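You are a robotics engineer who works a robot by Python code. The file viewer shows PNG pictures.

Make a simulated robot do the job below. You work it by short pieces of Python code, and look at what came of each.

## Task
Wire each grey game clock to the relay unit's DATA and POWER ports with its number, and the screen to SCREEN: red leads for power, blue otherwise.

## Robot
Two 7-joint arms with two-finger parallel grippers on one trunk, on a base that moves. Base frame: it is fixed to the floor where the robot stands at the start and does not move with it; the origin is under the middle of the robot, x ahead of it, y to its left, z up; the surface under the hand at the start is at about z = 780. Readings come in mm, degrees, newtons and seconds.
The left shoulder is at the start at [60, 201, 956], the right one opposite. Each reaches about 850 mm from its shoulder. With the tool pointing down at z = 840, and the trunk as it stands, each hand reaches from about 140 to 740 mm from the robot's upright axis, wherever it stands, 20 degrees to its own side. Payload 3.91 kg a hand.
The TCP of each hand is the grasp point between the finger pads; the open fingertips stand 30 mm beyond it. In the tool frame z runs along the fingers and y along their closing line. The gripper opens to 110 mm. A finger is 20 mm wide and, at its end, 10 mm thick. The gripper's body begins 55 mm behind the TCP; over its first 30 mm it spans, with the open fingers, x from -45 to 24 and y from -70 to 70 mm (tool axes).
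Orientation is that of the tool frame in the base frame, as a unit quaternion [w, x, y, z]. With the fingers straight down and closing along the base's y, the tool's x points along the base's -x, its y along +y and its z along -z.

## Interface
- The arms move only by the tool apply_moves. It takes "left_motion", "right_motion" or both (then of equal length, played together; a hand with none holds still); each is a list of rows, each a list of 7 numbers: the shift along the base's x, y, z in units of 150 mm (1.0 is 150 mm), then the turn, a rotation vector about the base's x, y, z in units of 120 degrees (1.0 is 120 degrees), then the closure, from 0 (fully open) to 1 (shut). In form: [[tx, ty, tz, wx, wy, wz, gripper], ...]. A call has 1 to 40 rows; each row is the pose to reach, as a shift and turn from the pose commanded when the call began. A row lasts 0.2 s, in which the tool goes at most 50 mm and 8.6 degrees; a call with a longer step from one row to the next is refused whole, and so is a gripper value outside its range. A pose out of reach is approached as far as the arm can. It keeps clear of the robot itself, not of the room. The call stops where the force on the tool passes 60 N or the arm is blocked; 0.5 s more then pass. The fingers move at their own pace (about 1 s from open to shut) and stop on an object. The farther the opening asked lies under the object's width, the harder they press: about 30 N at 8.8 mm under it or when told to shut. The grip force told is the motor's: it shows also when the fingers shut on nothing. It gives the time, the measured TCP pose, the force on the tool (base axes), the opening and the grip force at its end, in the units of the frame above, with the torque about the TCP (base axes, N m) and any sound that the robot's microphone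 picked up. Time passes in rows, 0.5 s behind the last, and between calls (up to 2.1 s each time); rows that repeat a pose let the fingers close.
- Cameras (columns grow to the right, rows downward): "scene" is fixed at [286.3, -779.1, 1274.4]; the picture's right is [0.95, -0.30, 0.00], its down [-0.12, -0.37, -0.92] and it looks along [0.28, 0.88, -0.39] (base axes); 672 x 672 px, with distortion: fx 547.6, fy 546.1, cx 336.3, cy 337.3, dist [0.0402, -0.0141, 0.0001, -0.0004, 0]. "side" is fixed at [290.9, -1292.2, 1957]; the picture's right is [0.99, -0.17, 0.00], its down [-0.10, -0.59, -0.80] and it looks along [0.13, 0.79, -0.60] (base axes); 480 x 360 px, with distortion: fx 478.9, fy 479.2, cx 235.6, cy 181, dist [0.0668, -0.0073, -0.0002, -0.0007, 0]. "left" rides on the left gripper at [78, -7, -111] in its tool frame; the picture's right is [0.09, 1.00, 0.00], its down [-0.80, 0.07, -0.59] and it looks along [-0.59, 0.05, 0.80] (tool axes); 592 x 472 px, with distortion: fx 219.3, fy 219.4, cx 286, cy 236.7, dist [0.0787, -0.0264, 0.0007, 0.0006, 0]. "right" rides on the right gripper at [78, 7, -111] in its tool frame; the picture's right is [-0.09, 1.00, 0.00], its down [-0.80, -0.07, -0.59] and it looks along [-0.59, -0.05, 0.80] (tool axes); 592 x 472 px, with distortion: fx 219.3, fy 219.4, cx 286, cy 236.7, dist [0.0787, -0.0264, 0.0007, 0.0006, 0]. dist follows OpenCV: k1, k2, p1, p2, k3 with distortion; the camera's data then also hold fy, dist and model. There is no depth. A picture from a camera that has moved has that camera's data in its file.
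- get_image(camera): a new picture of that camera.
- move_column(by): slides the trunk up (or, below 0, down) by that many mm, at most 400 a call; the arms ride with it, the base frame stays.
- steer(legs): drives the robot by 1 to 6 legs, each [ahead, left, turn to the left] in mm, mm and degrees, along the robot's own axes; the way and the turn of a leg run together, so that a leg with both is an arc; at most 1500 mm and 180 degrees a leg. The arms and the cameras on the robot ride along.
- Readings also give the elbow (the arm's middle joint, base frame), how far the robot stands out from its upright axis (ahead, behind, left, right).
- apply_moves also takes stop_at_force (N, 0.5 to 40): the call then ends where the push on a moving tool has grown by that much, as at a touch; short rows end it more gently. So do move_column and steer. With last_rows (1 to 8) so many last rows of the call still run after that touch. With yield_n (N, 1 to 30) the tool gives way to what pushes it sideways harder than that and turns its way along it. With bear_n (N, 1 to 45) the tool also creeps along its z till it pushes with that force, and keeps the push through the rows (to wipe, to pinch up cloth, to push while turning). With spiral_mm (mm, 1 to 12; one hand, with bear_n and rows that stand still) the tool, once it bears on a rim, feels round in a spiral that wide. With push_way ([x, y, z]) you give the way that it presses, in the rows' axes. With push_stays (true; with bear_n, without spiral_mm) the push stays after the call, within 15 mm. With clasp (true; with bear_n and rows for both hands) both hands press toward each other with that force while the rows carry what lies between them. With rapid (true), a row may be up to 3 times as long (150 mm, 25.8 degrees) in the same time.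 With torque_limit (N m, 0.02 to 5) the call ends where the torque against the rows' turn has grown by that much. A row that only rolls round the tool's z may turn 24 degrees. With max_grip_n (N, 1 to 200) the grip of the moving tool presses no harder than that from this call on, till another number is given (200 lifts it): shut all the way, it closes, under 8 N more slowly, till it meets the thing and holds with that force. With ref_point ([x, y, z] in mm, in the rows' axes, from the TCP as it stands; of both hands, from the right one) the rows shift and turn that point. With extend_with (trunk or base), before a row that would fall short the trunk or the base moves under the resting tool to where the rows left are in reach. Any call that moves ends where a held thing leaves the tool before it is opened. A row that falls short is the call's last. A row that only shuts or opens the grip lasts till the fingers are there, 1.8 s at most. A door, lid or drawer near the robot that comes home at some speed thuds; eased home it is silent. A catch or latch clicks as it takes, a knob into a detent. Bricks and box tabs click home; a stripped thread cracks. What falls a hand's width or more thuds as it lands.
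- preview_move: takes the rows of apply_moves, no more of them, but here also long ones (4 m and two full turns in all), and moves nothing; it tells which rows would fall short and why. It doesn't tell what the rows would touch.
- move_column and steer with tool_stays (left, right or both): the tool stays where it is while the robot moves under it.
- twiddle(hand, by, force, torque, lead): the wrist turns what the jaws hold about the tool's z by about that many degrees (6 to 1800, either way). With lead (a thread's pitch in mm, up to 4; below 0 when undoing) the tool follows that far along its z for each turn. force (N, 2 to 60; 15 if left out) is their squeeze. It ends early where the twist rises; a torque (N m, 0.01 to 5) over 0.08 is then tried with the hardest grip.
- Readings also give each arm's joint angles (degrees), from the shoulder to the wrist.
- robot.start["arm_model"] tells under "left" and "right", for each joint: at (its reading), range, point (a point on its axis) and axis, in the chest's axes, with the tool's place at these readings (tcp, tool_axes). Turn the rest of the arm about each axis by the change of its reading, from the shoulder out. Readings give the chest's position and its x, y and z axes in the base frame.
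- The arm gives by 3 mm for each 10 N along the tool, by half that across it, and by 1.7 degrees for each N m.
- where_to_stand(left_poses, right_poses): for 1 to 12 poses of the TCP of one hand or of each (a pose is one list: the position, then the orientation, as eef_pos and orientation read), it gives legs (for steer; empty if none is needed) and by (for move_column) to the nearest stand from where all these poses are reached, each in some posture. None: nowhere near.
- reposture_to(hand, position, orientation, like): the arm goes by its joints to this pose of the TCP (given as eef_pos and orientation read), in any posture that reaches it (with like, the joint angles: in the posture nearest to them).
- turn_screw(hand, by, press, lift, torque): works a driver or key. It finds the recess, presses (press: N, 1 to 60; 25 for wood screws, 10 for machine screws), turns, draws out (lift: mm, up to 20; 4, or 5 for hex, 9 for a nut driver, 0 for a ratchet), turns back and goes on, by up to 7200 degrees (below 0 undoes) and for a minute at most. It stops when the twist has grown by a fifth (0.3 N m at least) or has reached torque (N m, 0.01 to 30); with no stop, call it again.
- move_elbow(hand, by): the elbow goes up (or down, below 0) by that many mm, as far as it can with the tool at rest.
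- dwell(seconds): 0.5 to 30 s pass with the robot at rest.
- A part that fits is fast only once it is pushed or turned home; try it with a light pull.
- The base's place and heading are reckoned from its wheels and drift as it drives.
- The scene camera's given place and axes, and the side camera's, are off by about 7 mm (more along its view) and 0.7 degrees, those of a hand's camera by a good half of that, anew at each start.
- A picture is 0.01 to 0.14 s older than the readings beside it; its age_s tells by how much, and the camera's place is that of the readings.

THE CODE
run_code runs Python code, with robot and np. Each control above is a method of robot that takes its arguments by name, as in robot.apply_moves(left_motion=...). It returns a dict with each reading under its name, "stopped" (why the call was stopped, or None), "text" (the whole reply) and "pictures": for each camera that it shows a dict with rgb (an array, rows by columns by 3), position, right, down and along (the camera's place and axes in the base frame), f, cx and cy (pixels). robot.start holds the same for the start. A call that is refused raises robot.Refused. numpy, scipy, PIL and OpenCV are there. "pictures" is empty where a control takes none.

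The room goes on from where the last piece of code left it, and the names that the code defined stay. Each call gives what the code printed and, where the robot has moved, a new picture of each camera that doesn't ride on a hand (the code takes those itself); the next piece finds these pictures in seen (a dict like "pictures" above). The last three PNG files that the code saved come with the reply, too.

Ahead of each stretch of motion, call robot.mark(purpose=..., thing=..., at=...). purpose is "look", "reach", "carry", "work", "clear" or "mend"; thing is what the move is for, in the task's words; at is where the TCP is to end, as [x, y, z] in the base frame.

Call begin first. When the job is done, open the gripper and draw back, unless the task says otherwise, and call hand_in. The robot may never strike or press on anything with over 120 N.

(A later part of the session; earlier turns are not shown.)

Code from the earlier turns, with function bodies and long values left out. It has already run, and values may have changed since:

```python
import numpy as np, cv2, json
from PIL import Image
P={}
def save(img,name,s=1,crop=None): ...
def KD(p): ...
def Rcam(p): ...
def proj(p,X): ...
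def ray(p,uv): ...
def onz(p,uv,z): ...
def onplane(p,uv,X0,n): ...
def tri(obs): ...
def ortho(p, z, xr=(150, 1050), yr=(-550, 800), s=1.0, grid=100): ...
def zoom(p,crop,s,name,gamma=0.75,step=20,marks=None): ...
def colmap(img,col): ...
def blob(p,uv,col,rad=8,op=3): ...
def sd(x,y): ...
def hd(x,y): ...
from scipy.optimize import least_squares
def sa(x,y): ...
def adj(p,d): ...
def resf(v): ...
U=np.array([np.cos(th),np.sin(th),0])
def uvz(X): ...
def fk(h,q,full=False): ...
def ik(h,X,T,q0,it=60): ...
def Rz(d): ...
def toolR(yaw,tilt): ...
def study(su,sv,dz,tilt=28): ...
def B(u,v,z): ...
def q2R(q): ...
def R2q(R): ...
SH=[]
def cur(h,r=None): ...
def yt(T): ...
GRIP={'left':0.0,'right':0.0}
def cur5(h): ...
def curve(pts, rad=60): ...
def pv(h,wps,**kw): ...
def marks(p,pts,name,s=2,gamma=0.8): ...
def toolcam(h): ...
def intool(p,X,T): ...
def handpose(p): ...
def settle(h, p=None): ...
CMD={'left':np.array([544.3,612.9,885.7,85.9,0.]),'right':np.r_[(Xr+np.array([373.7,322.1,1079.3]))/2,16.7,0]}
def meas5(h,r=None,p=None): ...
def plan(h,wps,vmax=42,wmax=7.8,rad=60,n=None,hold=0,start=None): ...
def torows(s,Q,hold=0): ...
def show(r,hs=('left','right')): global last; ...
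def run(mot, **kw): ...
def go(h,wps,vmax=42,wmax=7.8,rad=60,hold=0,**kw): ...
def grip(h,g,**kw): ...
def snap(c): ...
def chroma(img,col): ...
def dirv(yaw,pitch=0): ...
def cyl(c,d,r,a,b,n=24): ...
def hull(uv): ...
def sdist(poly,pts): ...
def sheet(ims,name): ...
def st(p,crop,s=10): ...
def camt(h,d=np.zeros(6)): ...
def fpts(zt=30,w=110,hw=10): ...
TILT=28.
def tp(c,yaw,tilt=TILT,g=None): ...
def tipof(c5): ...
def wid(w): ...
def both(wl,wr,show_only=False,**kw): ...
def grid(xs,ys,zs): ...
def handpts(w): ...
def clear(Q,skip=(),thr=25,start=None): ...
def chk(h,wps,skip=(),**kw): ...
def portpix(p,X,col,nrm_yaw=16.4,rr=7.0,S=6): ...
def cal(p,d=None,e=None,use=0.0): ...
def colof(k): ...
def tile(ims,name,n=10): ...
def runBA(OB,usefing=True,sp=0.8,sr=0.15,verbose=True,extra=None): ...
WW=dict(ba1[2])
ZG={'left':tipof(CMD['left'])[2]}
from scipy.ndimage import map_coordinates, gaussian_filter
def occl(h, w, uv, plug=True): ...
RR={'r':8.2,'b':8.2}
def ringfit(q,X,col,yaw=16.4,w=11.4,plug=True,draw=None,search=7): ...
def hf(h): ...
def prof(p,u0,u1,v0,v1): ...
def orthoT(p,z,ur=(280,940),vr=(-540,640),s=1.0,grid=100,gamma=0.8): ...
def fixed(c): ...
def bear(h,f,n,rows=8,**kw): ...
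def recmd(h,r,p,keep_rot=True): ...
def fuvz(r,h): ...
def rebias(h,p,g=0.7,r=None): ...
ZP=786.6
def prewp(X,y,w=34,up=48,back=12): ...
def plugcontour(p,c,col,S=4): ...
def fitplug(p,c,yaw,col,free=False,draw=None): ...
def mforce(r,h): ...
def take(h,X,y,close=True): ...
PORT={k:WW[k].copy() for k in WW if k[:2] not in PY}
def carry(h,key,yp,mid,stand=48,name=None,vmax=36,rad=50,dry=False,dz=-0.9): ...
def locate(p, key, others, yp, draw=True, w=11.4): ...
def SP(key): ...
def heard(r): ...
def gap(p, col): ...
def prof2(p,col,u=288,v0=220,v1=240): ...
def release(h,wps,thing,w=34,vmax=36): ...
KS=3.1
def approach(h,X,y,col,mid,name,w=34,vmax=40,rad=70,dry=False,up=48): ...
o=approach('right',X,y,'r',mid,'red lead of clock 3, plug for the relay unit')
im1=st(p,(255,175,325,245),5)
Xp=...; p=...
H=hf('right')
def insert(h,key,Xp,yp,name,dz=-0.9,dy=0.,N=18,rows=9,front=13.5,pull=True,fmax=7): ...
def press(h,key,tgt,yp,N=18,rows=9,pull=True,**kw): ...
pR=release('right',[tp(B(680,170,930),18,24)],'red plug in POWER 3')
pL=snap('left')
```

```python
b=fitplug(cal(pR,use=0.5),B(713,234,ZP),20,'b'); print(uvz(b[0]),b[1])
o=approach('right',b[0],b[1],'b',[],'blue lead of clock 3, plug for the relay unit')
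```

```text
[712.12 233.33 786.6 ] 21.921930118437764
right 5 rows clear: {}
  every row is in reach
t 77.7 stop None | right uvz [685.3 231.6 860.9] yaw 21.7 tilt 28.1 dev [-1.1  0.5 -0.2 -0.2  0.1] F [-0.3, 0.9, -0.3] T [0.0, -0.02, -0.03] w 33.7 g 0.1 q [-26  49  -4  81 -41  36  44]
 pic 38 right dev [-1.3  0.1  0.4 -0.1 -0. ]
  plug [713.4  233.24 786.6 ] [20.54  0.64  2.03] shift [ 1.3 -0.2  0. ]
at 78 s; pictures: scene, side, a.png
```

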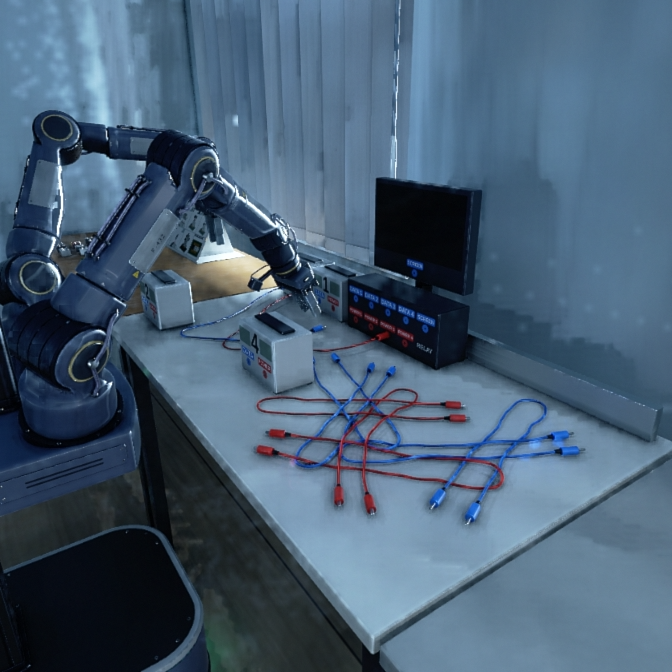

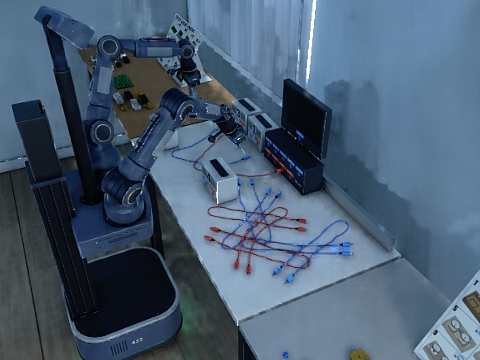

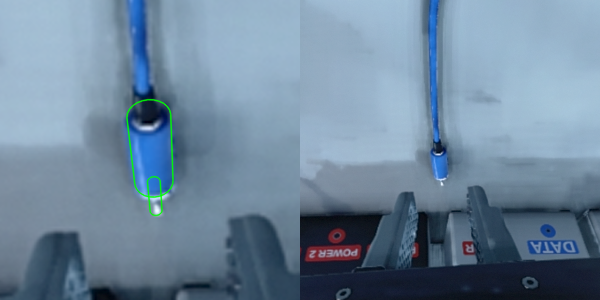

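```python
p=take('right',*o); im1=st(p,(255,175,325,245),5)
if 10.5<last['right_gripper_width']<12.5:
    t0=tipof(CMD['right']); yp=16.7
    mid=[tp(t0+[0,0,110]+U*12,19),tp(PORT['D3']-dirv(yp)*56+[0,0,35],yp)]
    p=carry('right','D3',yp,mid,name='blue lead of clock 3 to DATA 3',rad=50)
    Xp,yq=locate(p,'D3',['D1','D2','D4','DS','P2','P4'],yp); sheet([im1,st(p,(255,175,325,245),5)],'b.png')
```

```text
t 79.4 stop None | right uvz [697.7 232.5 812.4] yaw 20.3 tilt 28.0 dev [-1.6 -0.2  1.6 -0.3 -0. ] F [-0.5, 1.0, 3.4] T [-0.02, -0.01, -0.01] w 33.7 g 0.1 q [-25  56  -5  79 -43  32  48]
  Fz 3.79
t 80.2 stop None | right uvz [698.1 232.3 812.4] yaw 20.5 tilt 27.9 dev [-1.2 -0.3  0.3 -0.  -0.1] F [-0.3, -0.4, 0.1] T [0.02, 0.02, 0.0] w 11.9 g 29.6 q [-25  56  -5  79 -43  32  48]
  tip z 785.5767857142857
 pic 39 right dev [ 0.3 -1.5 -1.6 -0.2 -0.1]
right 10 rows clear: {('finger', 'table'): (6.5, 0)}
t 82.8 stop None | right uvz [731.8  60.4 889.4] yaw 16.9 tilt 27.8 dev [-0.4 -0.7 -0.   0.2 -0.2] F [-0.3, 0.7, 0.1] T [0.0, 0.02, 0.0] w 11.7 g 29.7 q [ -5  42   2  76 -35  40  24]
 pic 40 right dev [ 0.2 -0.5  0.4  0.  -0.2]
   D3 [291.41 234.18] 1.144 28 0.44
   D1 [440.96 223.42] 1.17 62 0.38
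   D2 [363.55 228.98] 1.179 61 0.36
   D4 [222.67 238.63] 1.186 62 0.37
   DS [154.15 243.35] 1.177 57 0.37
   P2 [352.76 178.91] 1.112 64 0.23
   P4 [227.58 189.73] 1.115 62 0.23
  port [794.57  61.97 863.74] yaw 16.7 +- [0.24 0.14 0.18 0.16] res [ 0.9 -0.1 -0.4  0.3 -0.6  0.2  1.2  1.6  0.   0.9 -0.  -1.  -0.9 -1.6 -0.1 -0. ] rel to tip [48.13  0.67  0.8 ]
at 83 s; pictures: scene, side, a.png, b.png
```

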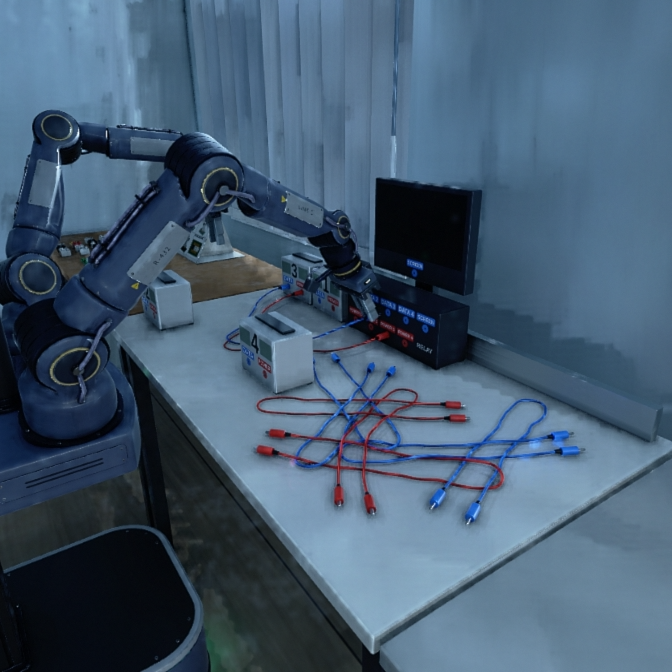

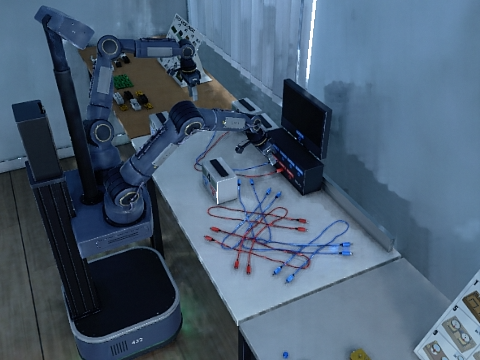

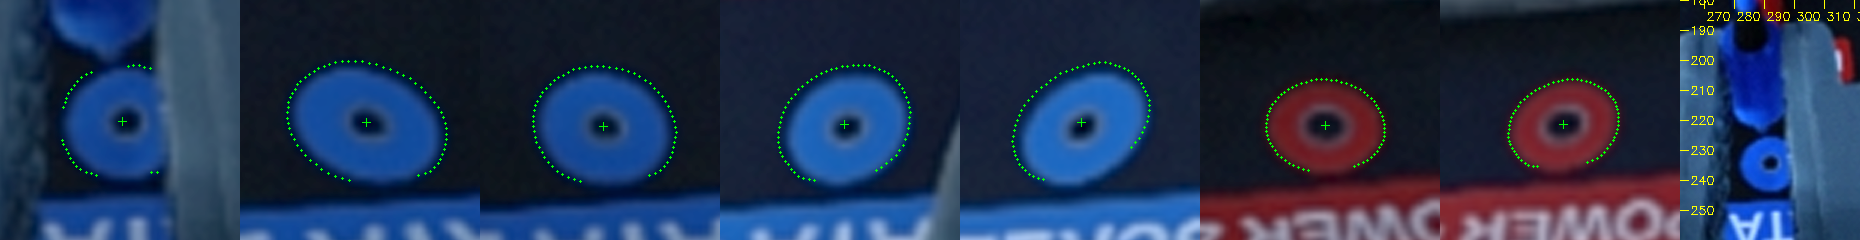

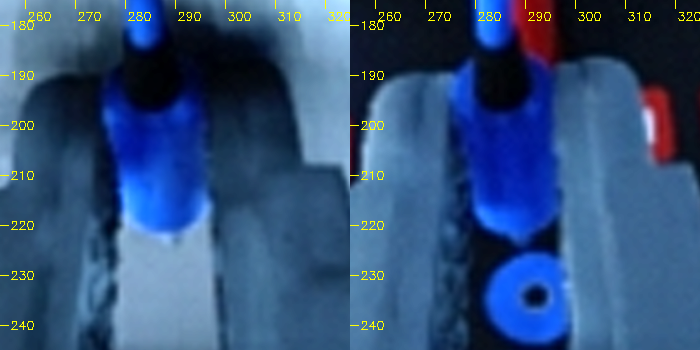

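```python
def lin(img,col):
    f=img.astype(np.float32); return ((f[...,0]-0.5*(f[...,1]+f[...,2])) if col=='r' else (f[...,2]-f[...,0]))/120
def ringfit(q,X,col,yaw=16.4,w=11.4,plug=True,draw=None,search=7):
    m=gaussian_filter(lin(q['rgb'],col),0.4); X=np.array(X,float)
    e1=dirv(yaw+90); t=np.linspace(0,2*np.pi,72,endpoint=False); cir=np.outer(np.cos(t),e1)+np.outer(np.sin(t),[0,0,1])
    c0=proj(q,X); ring=proj(q,X+RR[col]*cir)-c0; H,W=m.shape
    if not(8<c0[0]<W-8 and 8<c0[1]<H-8): return None
    samp=lambda P_: map_coordinates(m,[P_[...,1],P_[...,0]],order=1,mode='nearest')
    oc=(lambda P_: occl(q['cam'],w,P_,plug)) if q.get('cam') in('left','right') else (lambda P_: np.zeros(len(P_),bool))
    best=None
    for dx in np.arange(-search,search+.1,1.):
        for dy in np.arange(-search,search+.1,1.):
            c=c0+[dx,dy]; sc=np.clip(samp(c+ring*0.8)-samp(c+ring*1.2),-0.1,0.4).mean()
            if best is None or sc>best[0]: best=(sc,c)
    c=best[1]; k=1.0; ss=np.linspace(0.72,1.28,29)
    for it in range(3):
        pr_=samp(c+ring[:,None]*ss[None,:,None]*k); ins=pr_[:,:5].mean(1); out=pr_[:,-5:].mean(1); amp=ins-out
        vis=~oc(c+ring*k*1.15)&~oc(c+ring*k*0.85)
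        if vis.sum()<14: return None
        ok=(amp>0.6*np.percentile(amp[vis],80))&vis
        if ok.sum()<14 or np.percentile(amp[vis],80)<0.1: return None
        se=0.72+0.56*np.clip((pr_-out[:,None])/np.maximum(amp,1e-3)[:,None],0,1).mean(1)
        E=(c+ring*se[:,None]*k)[ok]
        s=least_squares(lambda v:np.r_[sdist(v[:2]+ring*v[2],E),(v[2]-1)*15],[c[0],c[1],k],loss='soft_l1',f_scale=0.25,diff_step=1e-5)
        c=s.x[:2]; k=s.x[2]
    if draw is not None:
        x0,y0=int(c[0])-17,int(c[1])-17; im=zoom(q,(x0,y0,x0+34,y0+34),4,None,step=0,marks=[c])
        for e in E: cv2.circle(im,tuple(((e-[x0,y0])*4).round().astype(int).tolist()),0,(0,255,0),-1)
        draw.append(im)
    return c,k,int(ok.sum()),float(np.sqrt(np.mean(s.fun**2)))
def sheet(ims,name):
    ims=[i for i in ims if i is not None]; h=max(i.shape[0] for i in ims)
    Image.fromarray(np.hstack([np.pad(i,((0,h-i.shape[0]),(0,0),(0,0))) for i in ims])).save(name)
locate(SH[32],'P3',['P1','P2','P4'],16.7,draw=False)
Xp,yq=locate(p,'D3',['D1','D2','D4','DS','P2','P4'],yp)
ok=insert('right','D3',Xp,16.7,'blue plug into DATA 3',dz=-0.7,dy=0.4,front=14)
```

```text
P3 [290.88 232.88] 1.022 44 0.12
   P1 [439.69 221.84] 1.036 72 0.09
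   P2 [362.49 227.55] 1.037 72 0.09
   P4 [222.69 237.83] 1.043 72 0.11
  port [794.68  61.41 808.15] yaw 16.8 +- [0.36 0.19 0.21 0.23] res [ 0.5 -0.1  0.1  0.  -0.2  0.  -0.2  0.1 -0.7  0. ] rel to tip [48.24  0.1  -0.6 ]
   D3 [291.78 234.37] 1.041 47 0.12
   D1 [440.86 223.61] 1.054 72 0.12
   D2 [363.45 229.1 ] 1.05 72 0.11
   D4 [223.11 239.27] 1.048 72 0.1
   DS [154.54 244.23] 1.05 72 0.1
   P2 [352.69 179.04] 1.051 71 0.1
   P4 [227.59 189.81] 1.047 69 0.1
  port [794.93  62.   863.8 ] yaw 16.8 +- [0.22 0.14 0.16 0.14] res [ 0.2  0.1 -0.2  0.1 -0.3  0.5  0.3  0.3  0.2  0.2  0.1 -0.7 -0.3 -0.6 -0.   0. ] rel to tip [48.49  0.69  0.86]
t 84.8 stop None | right uvz [760.5  61.3 889. ] yaw 16.9 tilt 27.5 dev [-0.5 -1.2 -0.6  0.2 -0.5] F [-3.9, -0.5, -1.7] T [0.0, 0.15, 0.06] w 11.7 g 30.2 q [ -4  47   3  68 -34  44  21]
  lead-in force [-2.8  0.1 -0.2]
t 86.8 stop None | right uvz [769.8  61.2 890.2] yaw 16.9 tilt 26.9 dev [ 8.4  1.4  0.6  0.2 -1.1] F [-14.4, -3.8, 3.2] T [-0.09, 0.22, -0.03] w 11.7 g 30.1 q [ -4  49   3  64 -33  46  20]
  # heard: snap
 pic 41 right dev [ 7.7  0.2  1.7  0.1 -1.1]
  heard ['heard: snap'] F [-14.9   0.5   3.2] tip to first port place -12.1
t 88.3 stop None | right uvz [766.5  62.3 889. ] yaw 17.0 tilt 27.9 dev [ 0.4  0.2 -0.6  0.3 -0.1] F [2.0, 2.2, -2.1] T [0.01, -0.01, 0.03] w 11.7 g 30.1 q [ -4  48   3  66 -34  43  21]
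  pull [ 2.   1.3 -1.4] []
 pic 42 right dev [ 1.2 -1.3  0.7  0.2 -0.3]
at 88 s; pictures: scene, side, a.png, b.png
```

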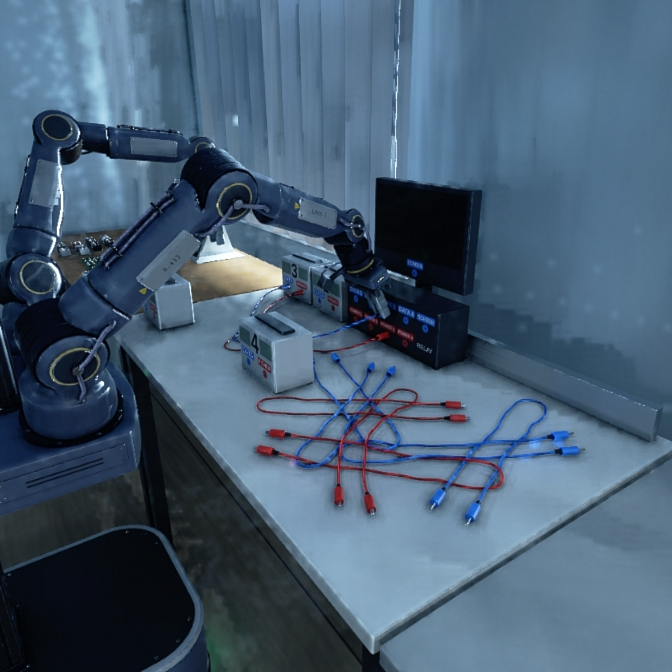

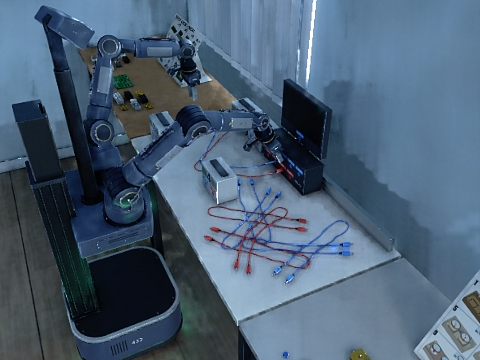

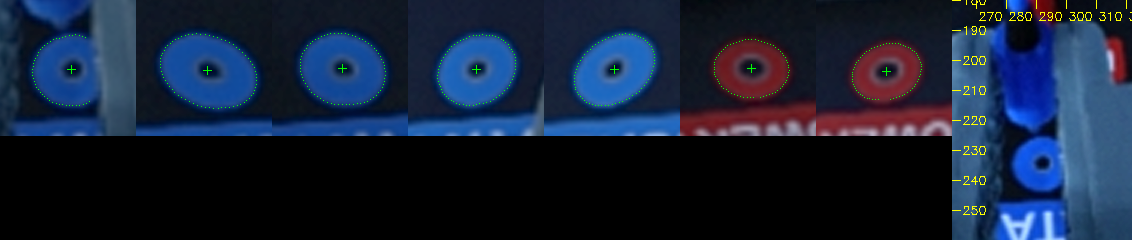

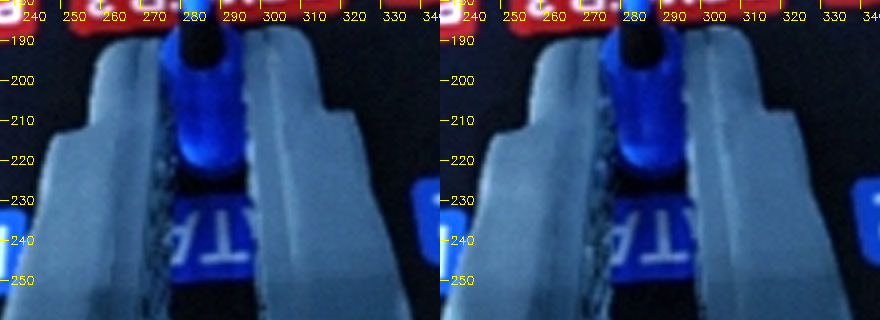

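```python
Image.fromarray(orthoT(cal(SH[29]),783,(340,800),(-480,120),2.3,gamma=0.9)).save('a.png')
Image.fromarray(orthoT(cal(P['right']),783,(340,700),(-420,80),2.6,gamma=0.8)).save('b.png')
zoom(fixed('scene'),(280,385,510,495),6,'c.png',gamma=0.9)
```

```text
at 88 s; pictures: a.png, b.png, c.png
```

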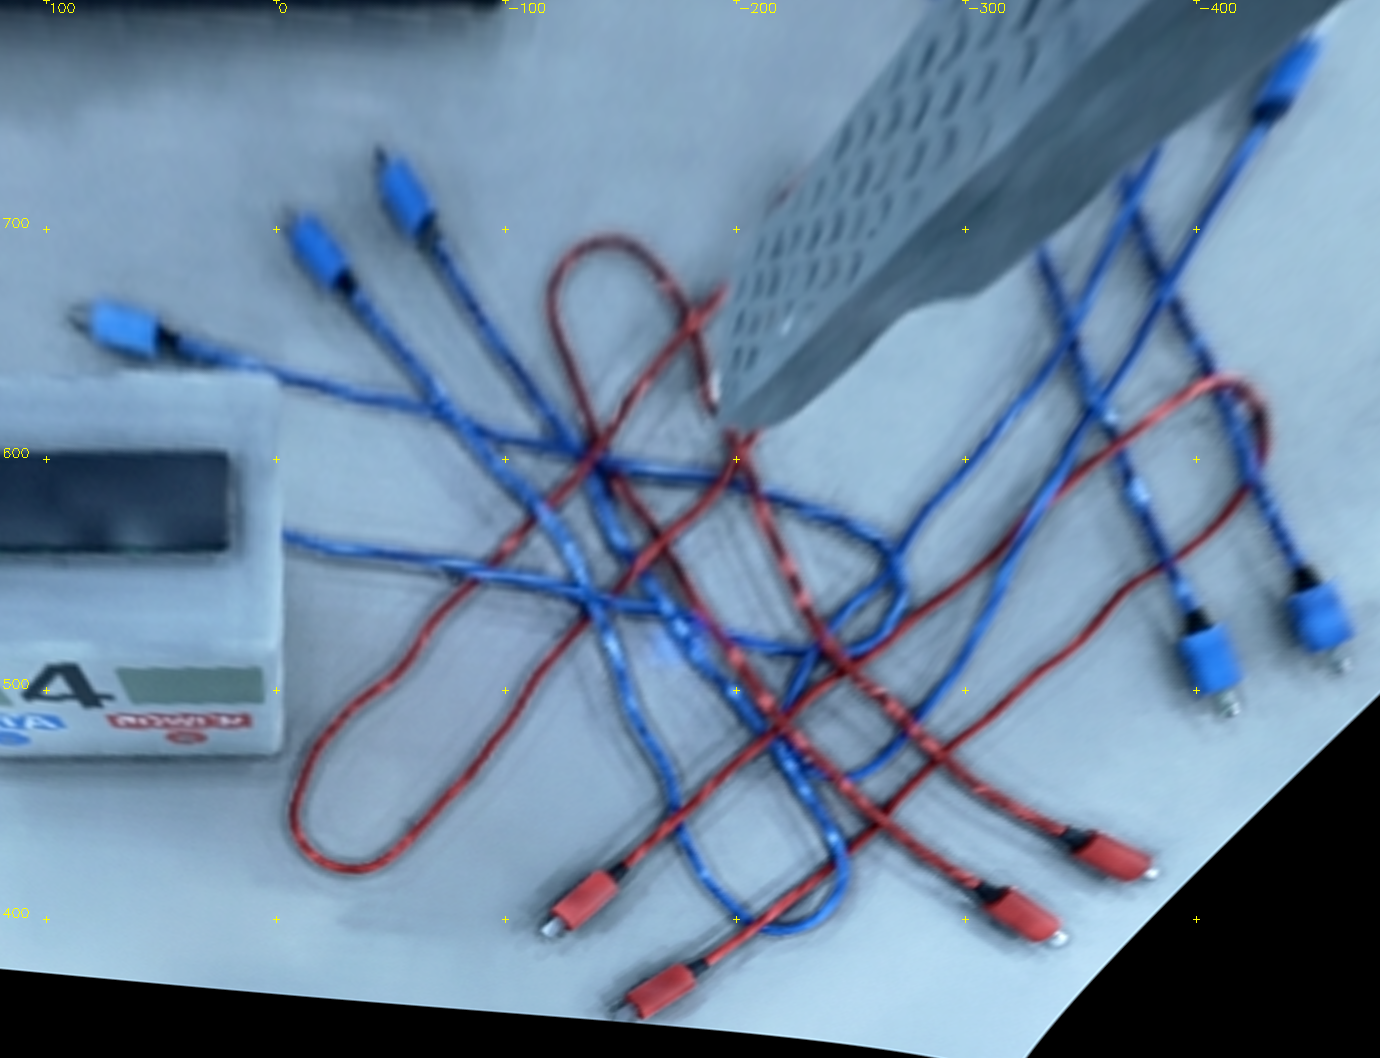

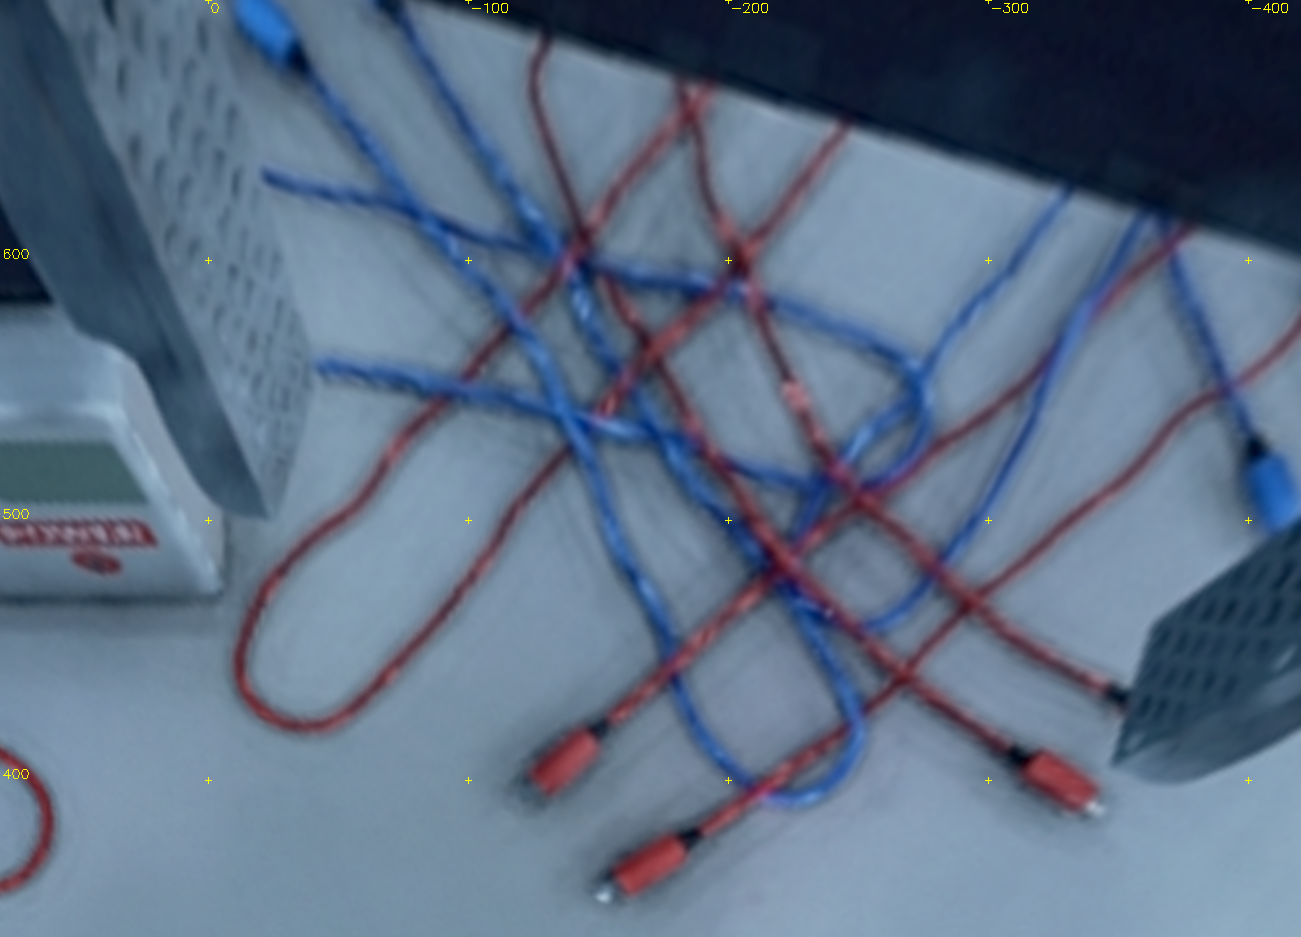

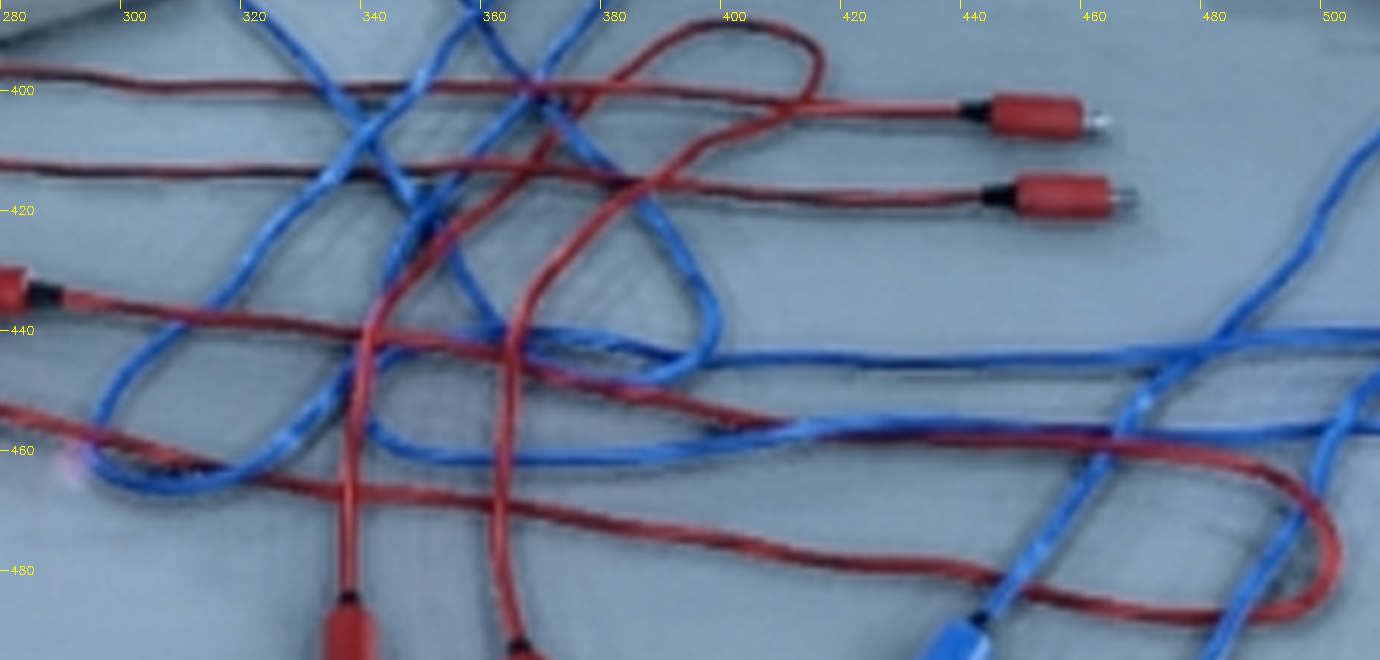

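```python
pR=release('right',[tp(B(680,-20,980),8,22),tp(B(620,-185,930),-15,8)],'blue plug in DATA 3')
Image.fromarray(orthoT(cal(pR),783,(430,800),(-480,100),2.3,gamma=0.9)).save('a.png')
```

```text
t 89.8 stop None | right uvz [765.   61.6 889. ] yaw 17.2 tilt 27.8 dev [-0.8 -0.9 -0.6  0.5 -0.2] F [-0.2, -0.8, 0.1] T [0.01, 0.0, -0.02] w 33.8 g 0.1 q [ -4  48   3  66 -34  43  21]
 pic 43 right dev [-0.5 -0.7 -1.4  0.3 -0.3]
right 10 rows clear: {('finger', 'rel'): (9.8, 0)}
t 92.6 stop None | right uvz [ 614.9 -185.2  961.9] yaw -14.9 tilt 8.1 dev [-0.8 -2.7  2.2  0.1  0.1] F [-0.1, 0.1, 0.1] T [-0.01, -0.01, 0.03] w 33.8 g 0.0 q [ 12  28  -5  68 -19  71  18]
 pic 44 right dev [-0.7 -2.2  2.3  0.  -0. ]
at 93 s; pictures: scene, side, a.png
```

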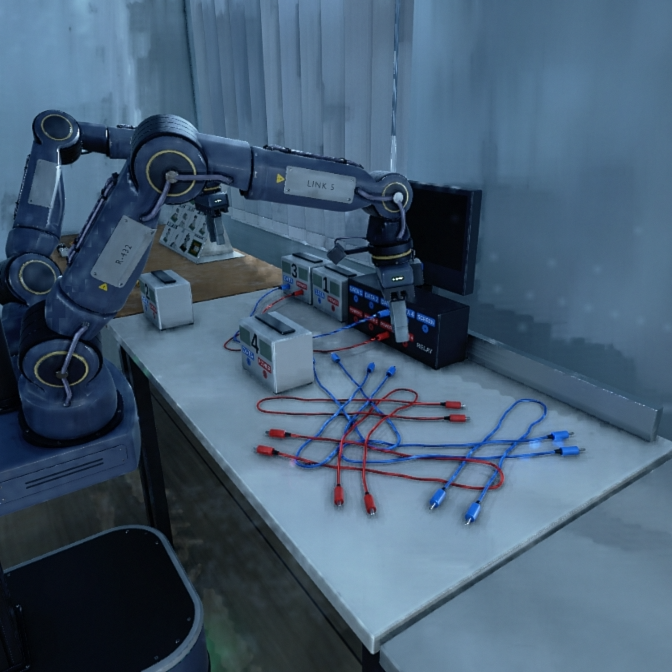

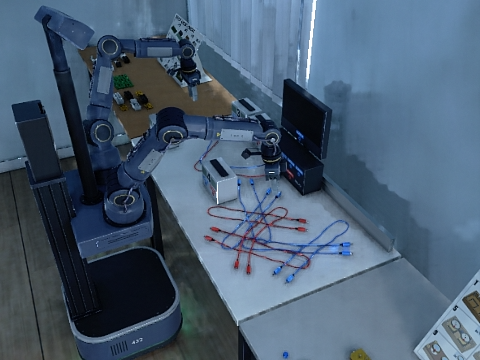

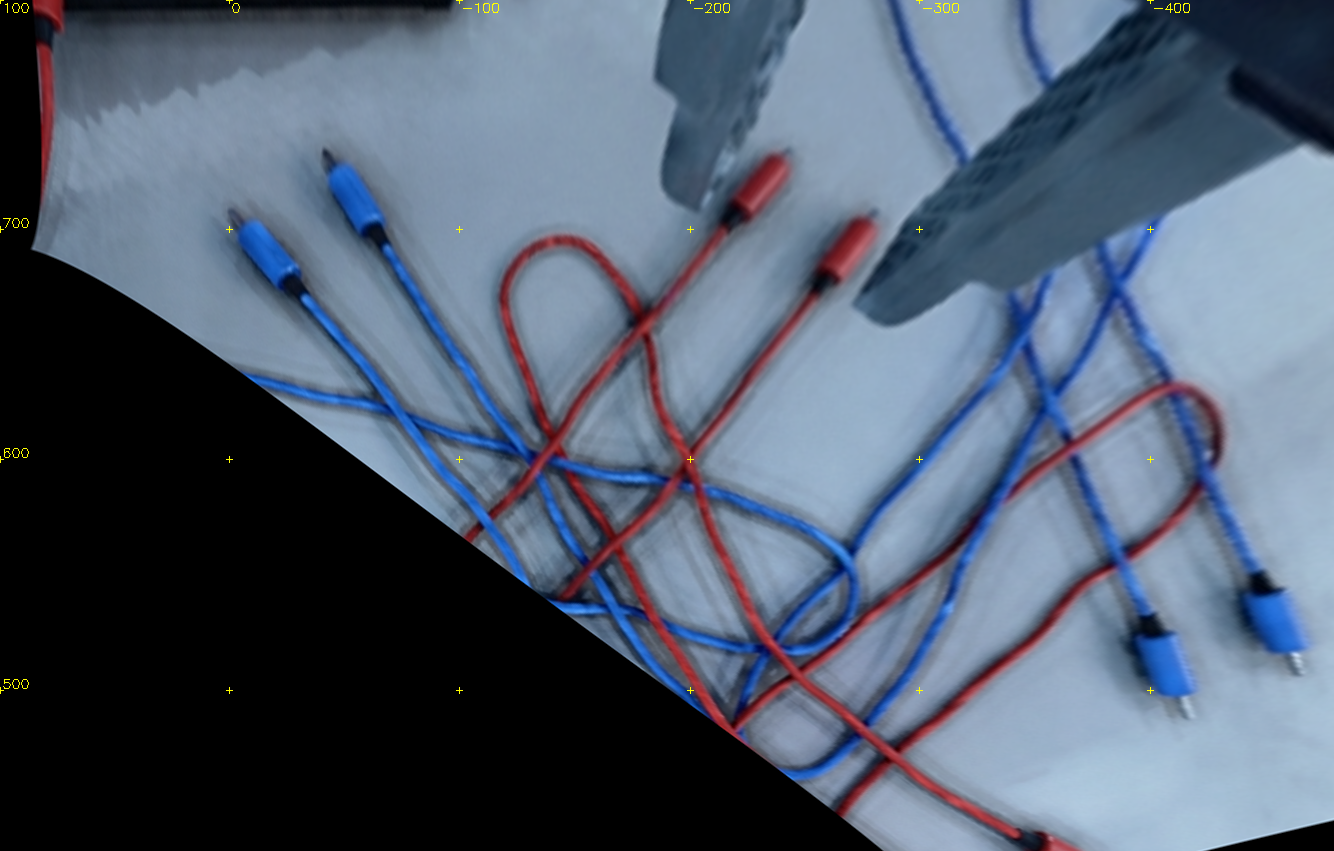

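```python
rebias('right',pR,0.5)
b=fitplug(cal(pR,use=0.5),np.r_[WW['RA1'][:2],ZP],-24,'r'); print(uvz(b[0]),b[1])
o=approach('right',b[0],b[1],'r',[],'red lead, plug for clock 1',wmax=6) if False else approach('right',b[0],b[1],'r',[],'red lead, plug for clock 1')
```

```text
[ 714.59 -228.    786.6 ] -23.964025084641786
right 5 rows clear: {}
  every row is in reach
t 94.0 stop None | right uvz [ 695.  -210.3  859.4] yaw -23.6 tilt 28.0 dev [ 0.   0.9 -1.7  0.3  0. ] F [0.1, 0.3, -0.7] T [0.01, -0.01, 0.01] w 33.8 g 0.1 q [  8  40 -15  72 -30  38  38]
 pic 45 right dev [-0.7  2.6 -0.4  0.2 -0.2]
  plug [ 715.41 -229.83  786.6 ] [-24.75   0.35   0.21] shift [ 1.8 -0.9  0. ]
at 94 s; pictures: scene, side, a.png
```

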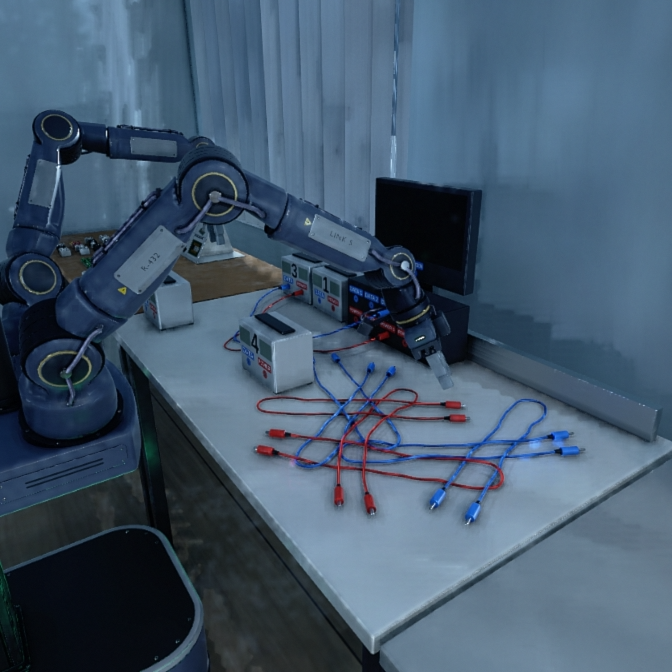

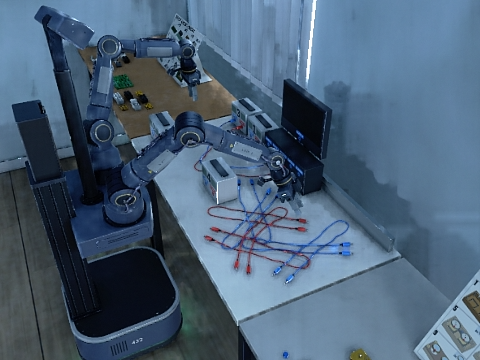

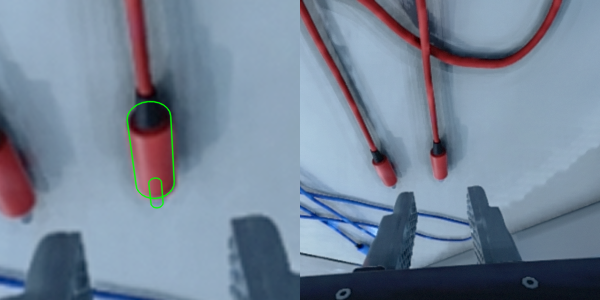

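```python
p=take('right',*o); im1=st(p,(255,175,325,245),5)
def inreach(h,w,**kw):
    rows,Q=plan(h,w,**kw); t=robot.preview_move(**{h+'_motion':rows})['text']
    if 'every row is in reach' not in t: print(t[:900]); return False
    return True
def carry(h,key,yp,mid,stand=48,name=None,vmax=36,rad=50,dz=-0.9):
    pre=PORT[key]-dirv(yp)*stand+[0,0,dz]
    w=list(mid)+[tp(pre,yp)]
    o=chk(h,w,rad=rad,vmax=vmax)
    assert all(v[0]>3 for v in o.values()) and inreach(h,w,rad=rad,vmax=vmax)
    robot.mark(purpose='carry',thing=name,at=tp(PORT[key]-dirv(yp)*13,yp)[:3])
    go(h,w,rad=rad,vmax=vmax,hold=1); return snap(h)
def held(h): return 10.5<last[h+'_gripper_width']<12.6
if held('right'):
    t0=tipof(CMD['right']); yp=14.4
    mid=[tp(B(735,-250,880),-24),tp(B(750,-215,1070),-12),tp(B(715,170,1010),10),tp(PORT['c1P']-dirv(yp)*56+[0,0,80],yp)]
    p=carry('right','c1P',yp,mid,name='red lead to POWER of clock 1',rad=90)
    Xp,yq=locate(p,'c1P',['c1D'],yp); sheet([im1,st(p,(255,175,325,245),5),p['rgb']],'b.png')
```

```text
t 95.7 stop None | right uvz [ 705.3 -220.6  811.3] yaw -24.8 tilt 28.0 dev [ 0.5  0.1  0.3 -0.  -0. ] F [-1.0, -0.6, 3.2] T [0.0, -0.02, -0.03] w 33.6 g 0.1 q [ 12  46 -14  70 -32  34  41]
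  Fz 3.0
t 96.6 stop None | right uvz [ 706.  -220.9  812.1] yaw -24.8 tilt 27.9 dev [ 1.2 -0.   0.1 -0.  -0.1] F [0.6, 2.3, 2.1] T [0.07, -0.02, 0.03] w 11.6 g 29.8 q [ 12  46 -14  70 -31  34  41]
  tip z 785.4678571428572
 pic 46 right dev [-1.   0.2 -0.7 -0.2 -0.2]
right 26 rows clear: {('finger', 'table'): (6.6, 0)}
t 102.6 stop None | right uvz [735.6 289.2 834.5] yaw 14.5 tilt 27.9 dev [ 1.3  1.2 -0.6  0.1 -0.1] F [-0.3, 0.1, -0.6] T [0.0, 0.04, 0.01] w 11.6 g 29.9 q [-29  65  -4  59 -39  45  50]
 pic 47 right dev [ 1.6  2.  -1.  -0.1 -0.2]
   c1P [287.63 233.93] 1.034 40 0.11
   c1D [373.3  228.14] 1.028 72 0.07
  port [793.71 283.45 810.02] yaw 13.9 +- [1.27 0.58 0.54 0.8 ] res [ 0.1  0.  -0.  -0.1  0.3 -0.2] rel to tip [45.76 -2.84  1.46]
at 103 s; pictures: scene, side, a.png, b.png
```

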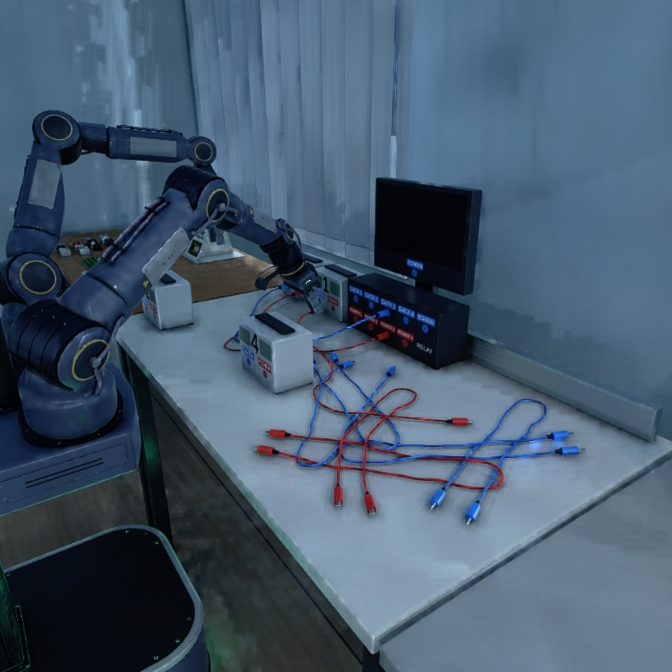

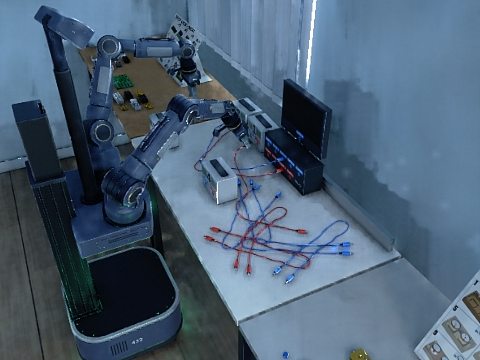

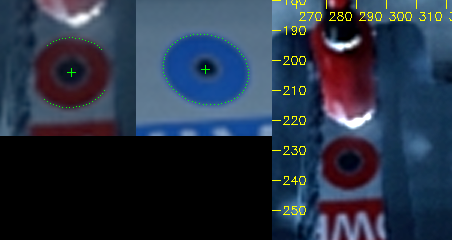

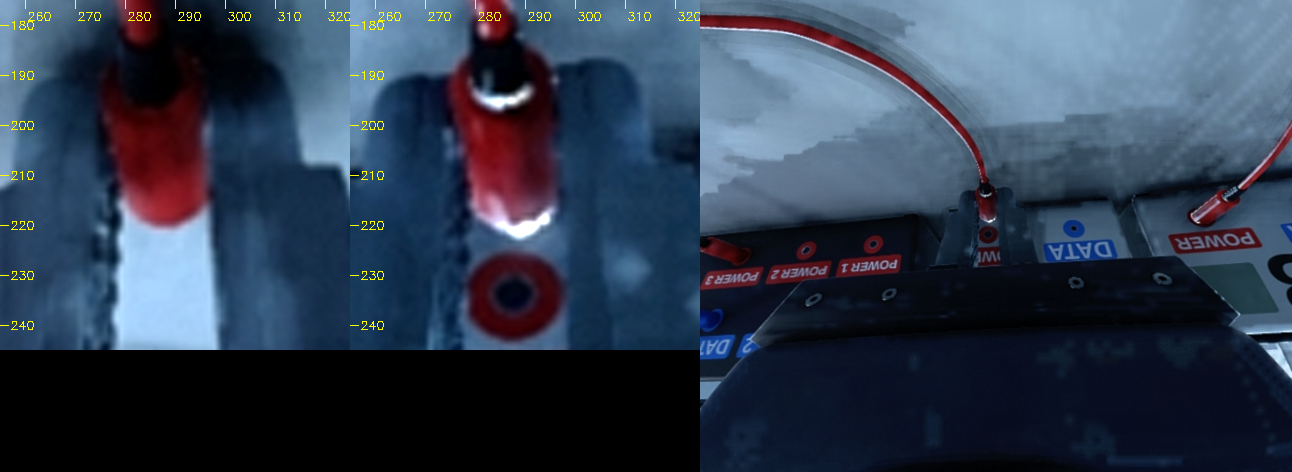

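```python
ok=insert('right','c1P',Xp,15.0,'red plug into POWER of clock 1',dz=-0.8,dy=0.4,front=13)
Image.fromarray(np.hstack([orthoT(fixed('side'),783,(330,850),(-480,330),0.9),orthoT(fixed('scene'),783,(330,850),(-480,330),0.9)])).save('a.png')
```

```text
t 104.2 stop None | right uvz [761.2 285.9 833.2] yaw 15.0 tilt 27.6 dev [-0.3  1.2 -2.5  0.  -0.4] F [-2.5, -1.5, 0.1] T [-0.07, 0.06, -0.02] w 11.6 g 30.1 q [-26  68  -2  51 -37  49  45]
  lead-in force [-2.6 -0.6  0.8]
t 106.4 stop None | right uvz [775.3 284.8 834.2] yaw 14.8 tilt 27.1 dev [13.5  4.1 -1.5 -0.2 -0.9] F [-8.0, -5.5, 1.7] T [-0.15, 0.13, -0.02] w 11.6 g 30.0 q [-25  71  -1  45 -36  52  42]
  # heard: snap
 pic 48 right dev [13.9  3.9 -1.2 -0.2 -0.8]
  heard ['heard: snap'] F [-9.2 -3.2  1.7] tip to first port place -4.6
t 107.9 stop None | right uvz [772.6 285.7 835. ] yaw 15.0 tilt 28.1 dev [-0.   1.4 -0.7  0.   0.1] F [4.0, 1.4, -0.3] T [0.02, -0.07, 0.03] w 11.6 g 29.5 q [-26  70  -2  48 -37  49  44]
  pull [ 4.   0.1 -0.9] []
 pic 49 right dev [-1.1  1.1 -1.  -0.   0. ]
at 108 s; pictures: scene, side, b.png, a.png
```

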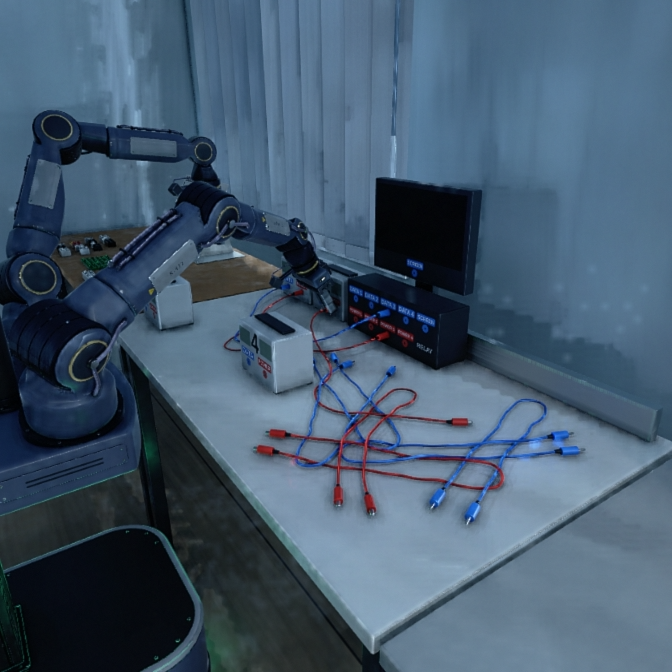

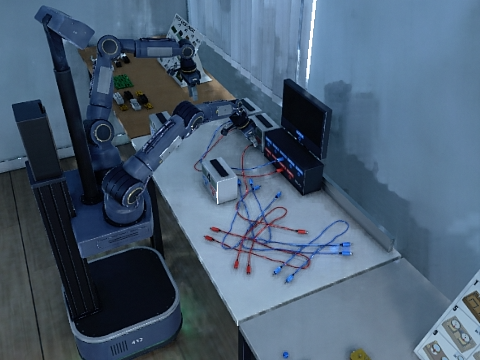

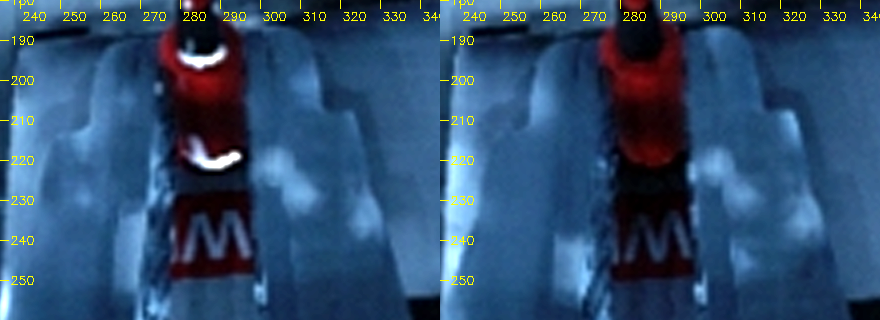

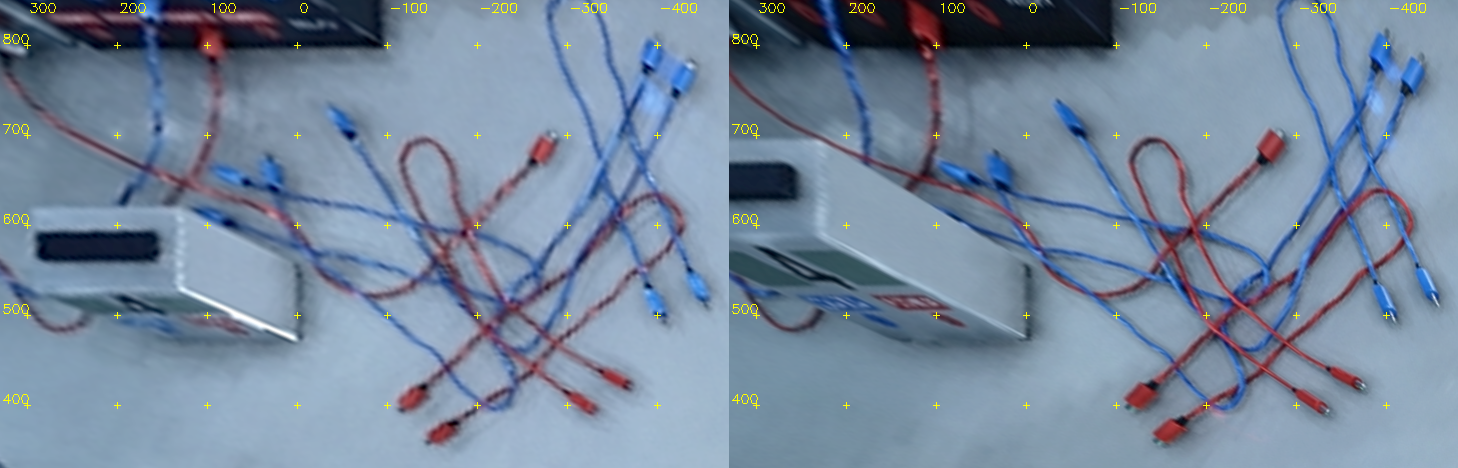

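```python
def release_to(h,X,y,col,mid,thing,name,w=34,rad=60,vmax=40):
    t0=tipof(CMD[h]); yp=CMD[h][3]; f=dirv(yp)
    robot.mark(purpose='clear',thing=thing,at=[float(v) for v in tp(t0-f*22+[0,0,55],yp)[:3]])
    r=grip(h,wid(w)); p=snap(h); rebias(h,p,0.7); t0=tipof(CMD[h])
    return approach(h,X,y,col,[tp(t0-f*26+[0,0,60],yp)]+list(mid),name,w=w,rad=rad,vmax=vmax)
PORT['c1P']=B(800,286,809.5); PORT['c1D']=B(801,358,809.5)
sc=fixed('scene'); b=fitplug(sc,B(688,-268,ZP),-21,'r'); print(uvz(b[0]),b[1])
o=release_to('right',b[0],b[1],'r',[tp(B(700,230,935),14),tp(B(675,-170,935),-12)],'red plug in POWER of clock 1','red lead of clock 1, plug for the relay unit')
save(SH[-1]['rgb'][:300],'b.png',1.6)
```

```text
[ 683.9  -275.82  786.6 ] -24.902993278176485
t 109.4 stop None | right uvz [771.  284.5 834. ] yaw 15.0 tilt 28.0 dev [-1.2 -0.2 -1.7  0.   0. ] F [-0.6, 1.1, -0.4] T [-0.04, 0.0, 0.0] w 33.7 g 0.1 q [-26  70  -2  48 -37  49  44]
 pic 50 right dev [-1.4  0.1  0.4  0.   0.1]
right 19 rows clear: {('finger', 'c1'): (5.9, 0), ('body', 'c1'): (14.9, 0), ('body', 'rel'): (14.3, 0)}
  every row is in reach
t 114.2 stop None | right uvz [ 665.4 -257.7  860.6] yaw -24.7 tilt 27.7 dev [ 0.8  1.2 -0.5  0.2 -0.3] F [-0.1, -0.9, -0.7] T [-0.01, -0.02, 0.0] w 33.7 g 0.0 q [ 14  37 -16  74 -26  36  31]
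 pic 51 right dev [-0.4  1.1 -1.   0.2 -0.4]
  plug [ 682.55 -278.64  786.6 ] [-19.9    0.42   0.58] shift [ 0.8 -3.   0. ]
at 114 s; pictures: scene, side, a.png, b.png
```

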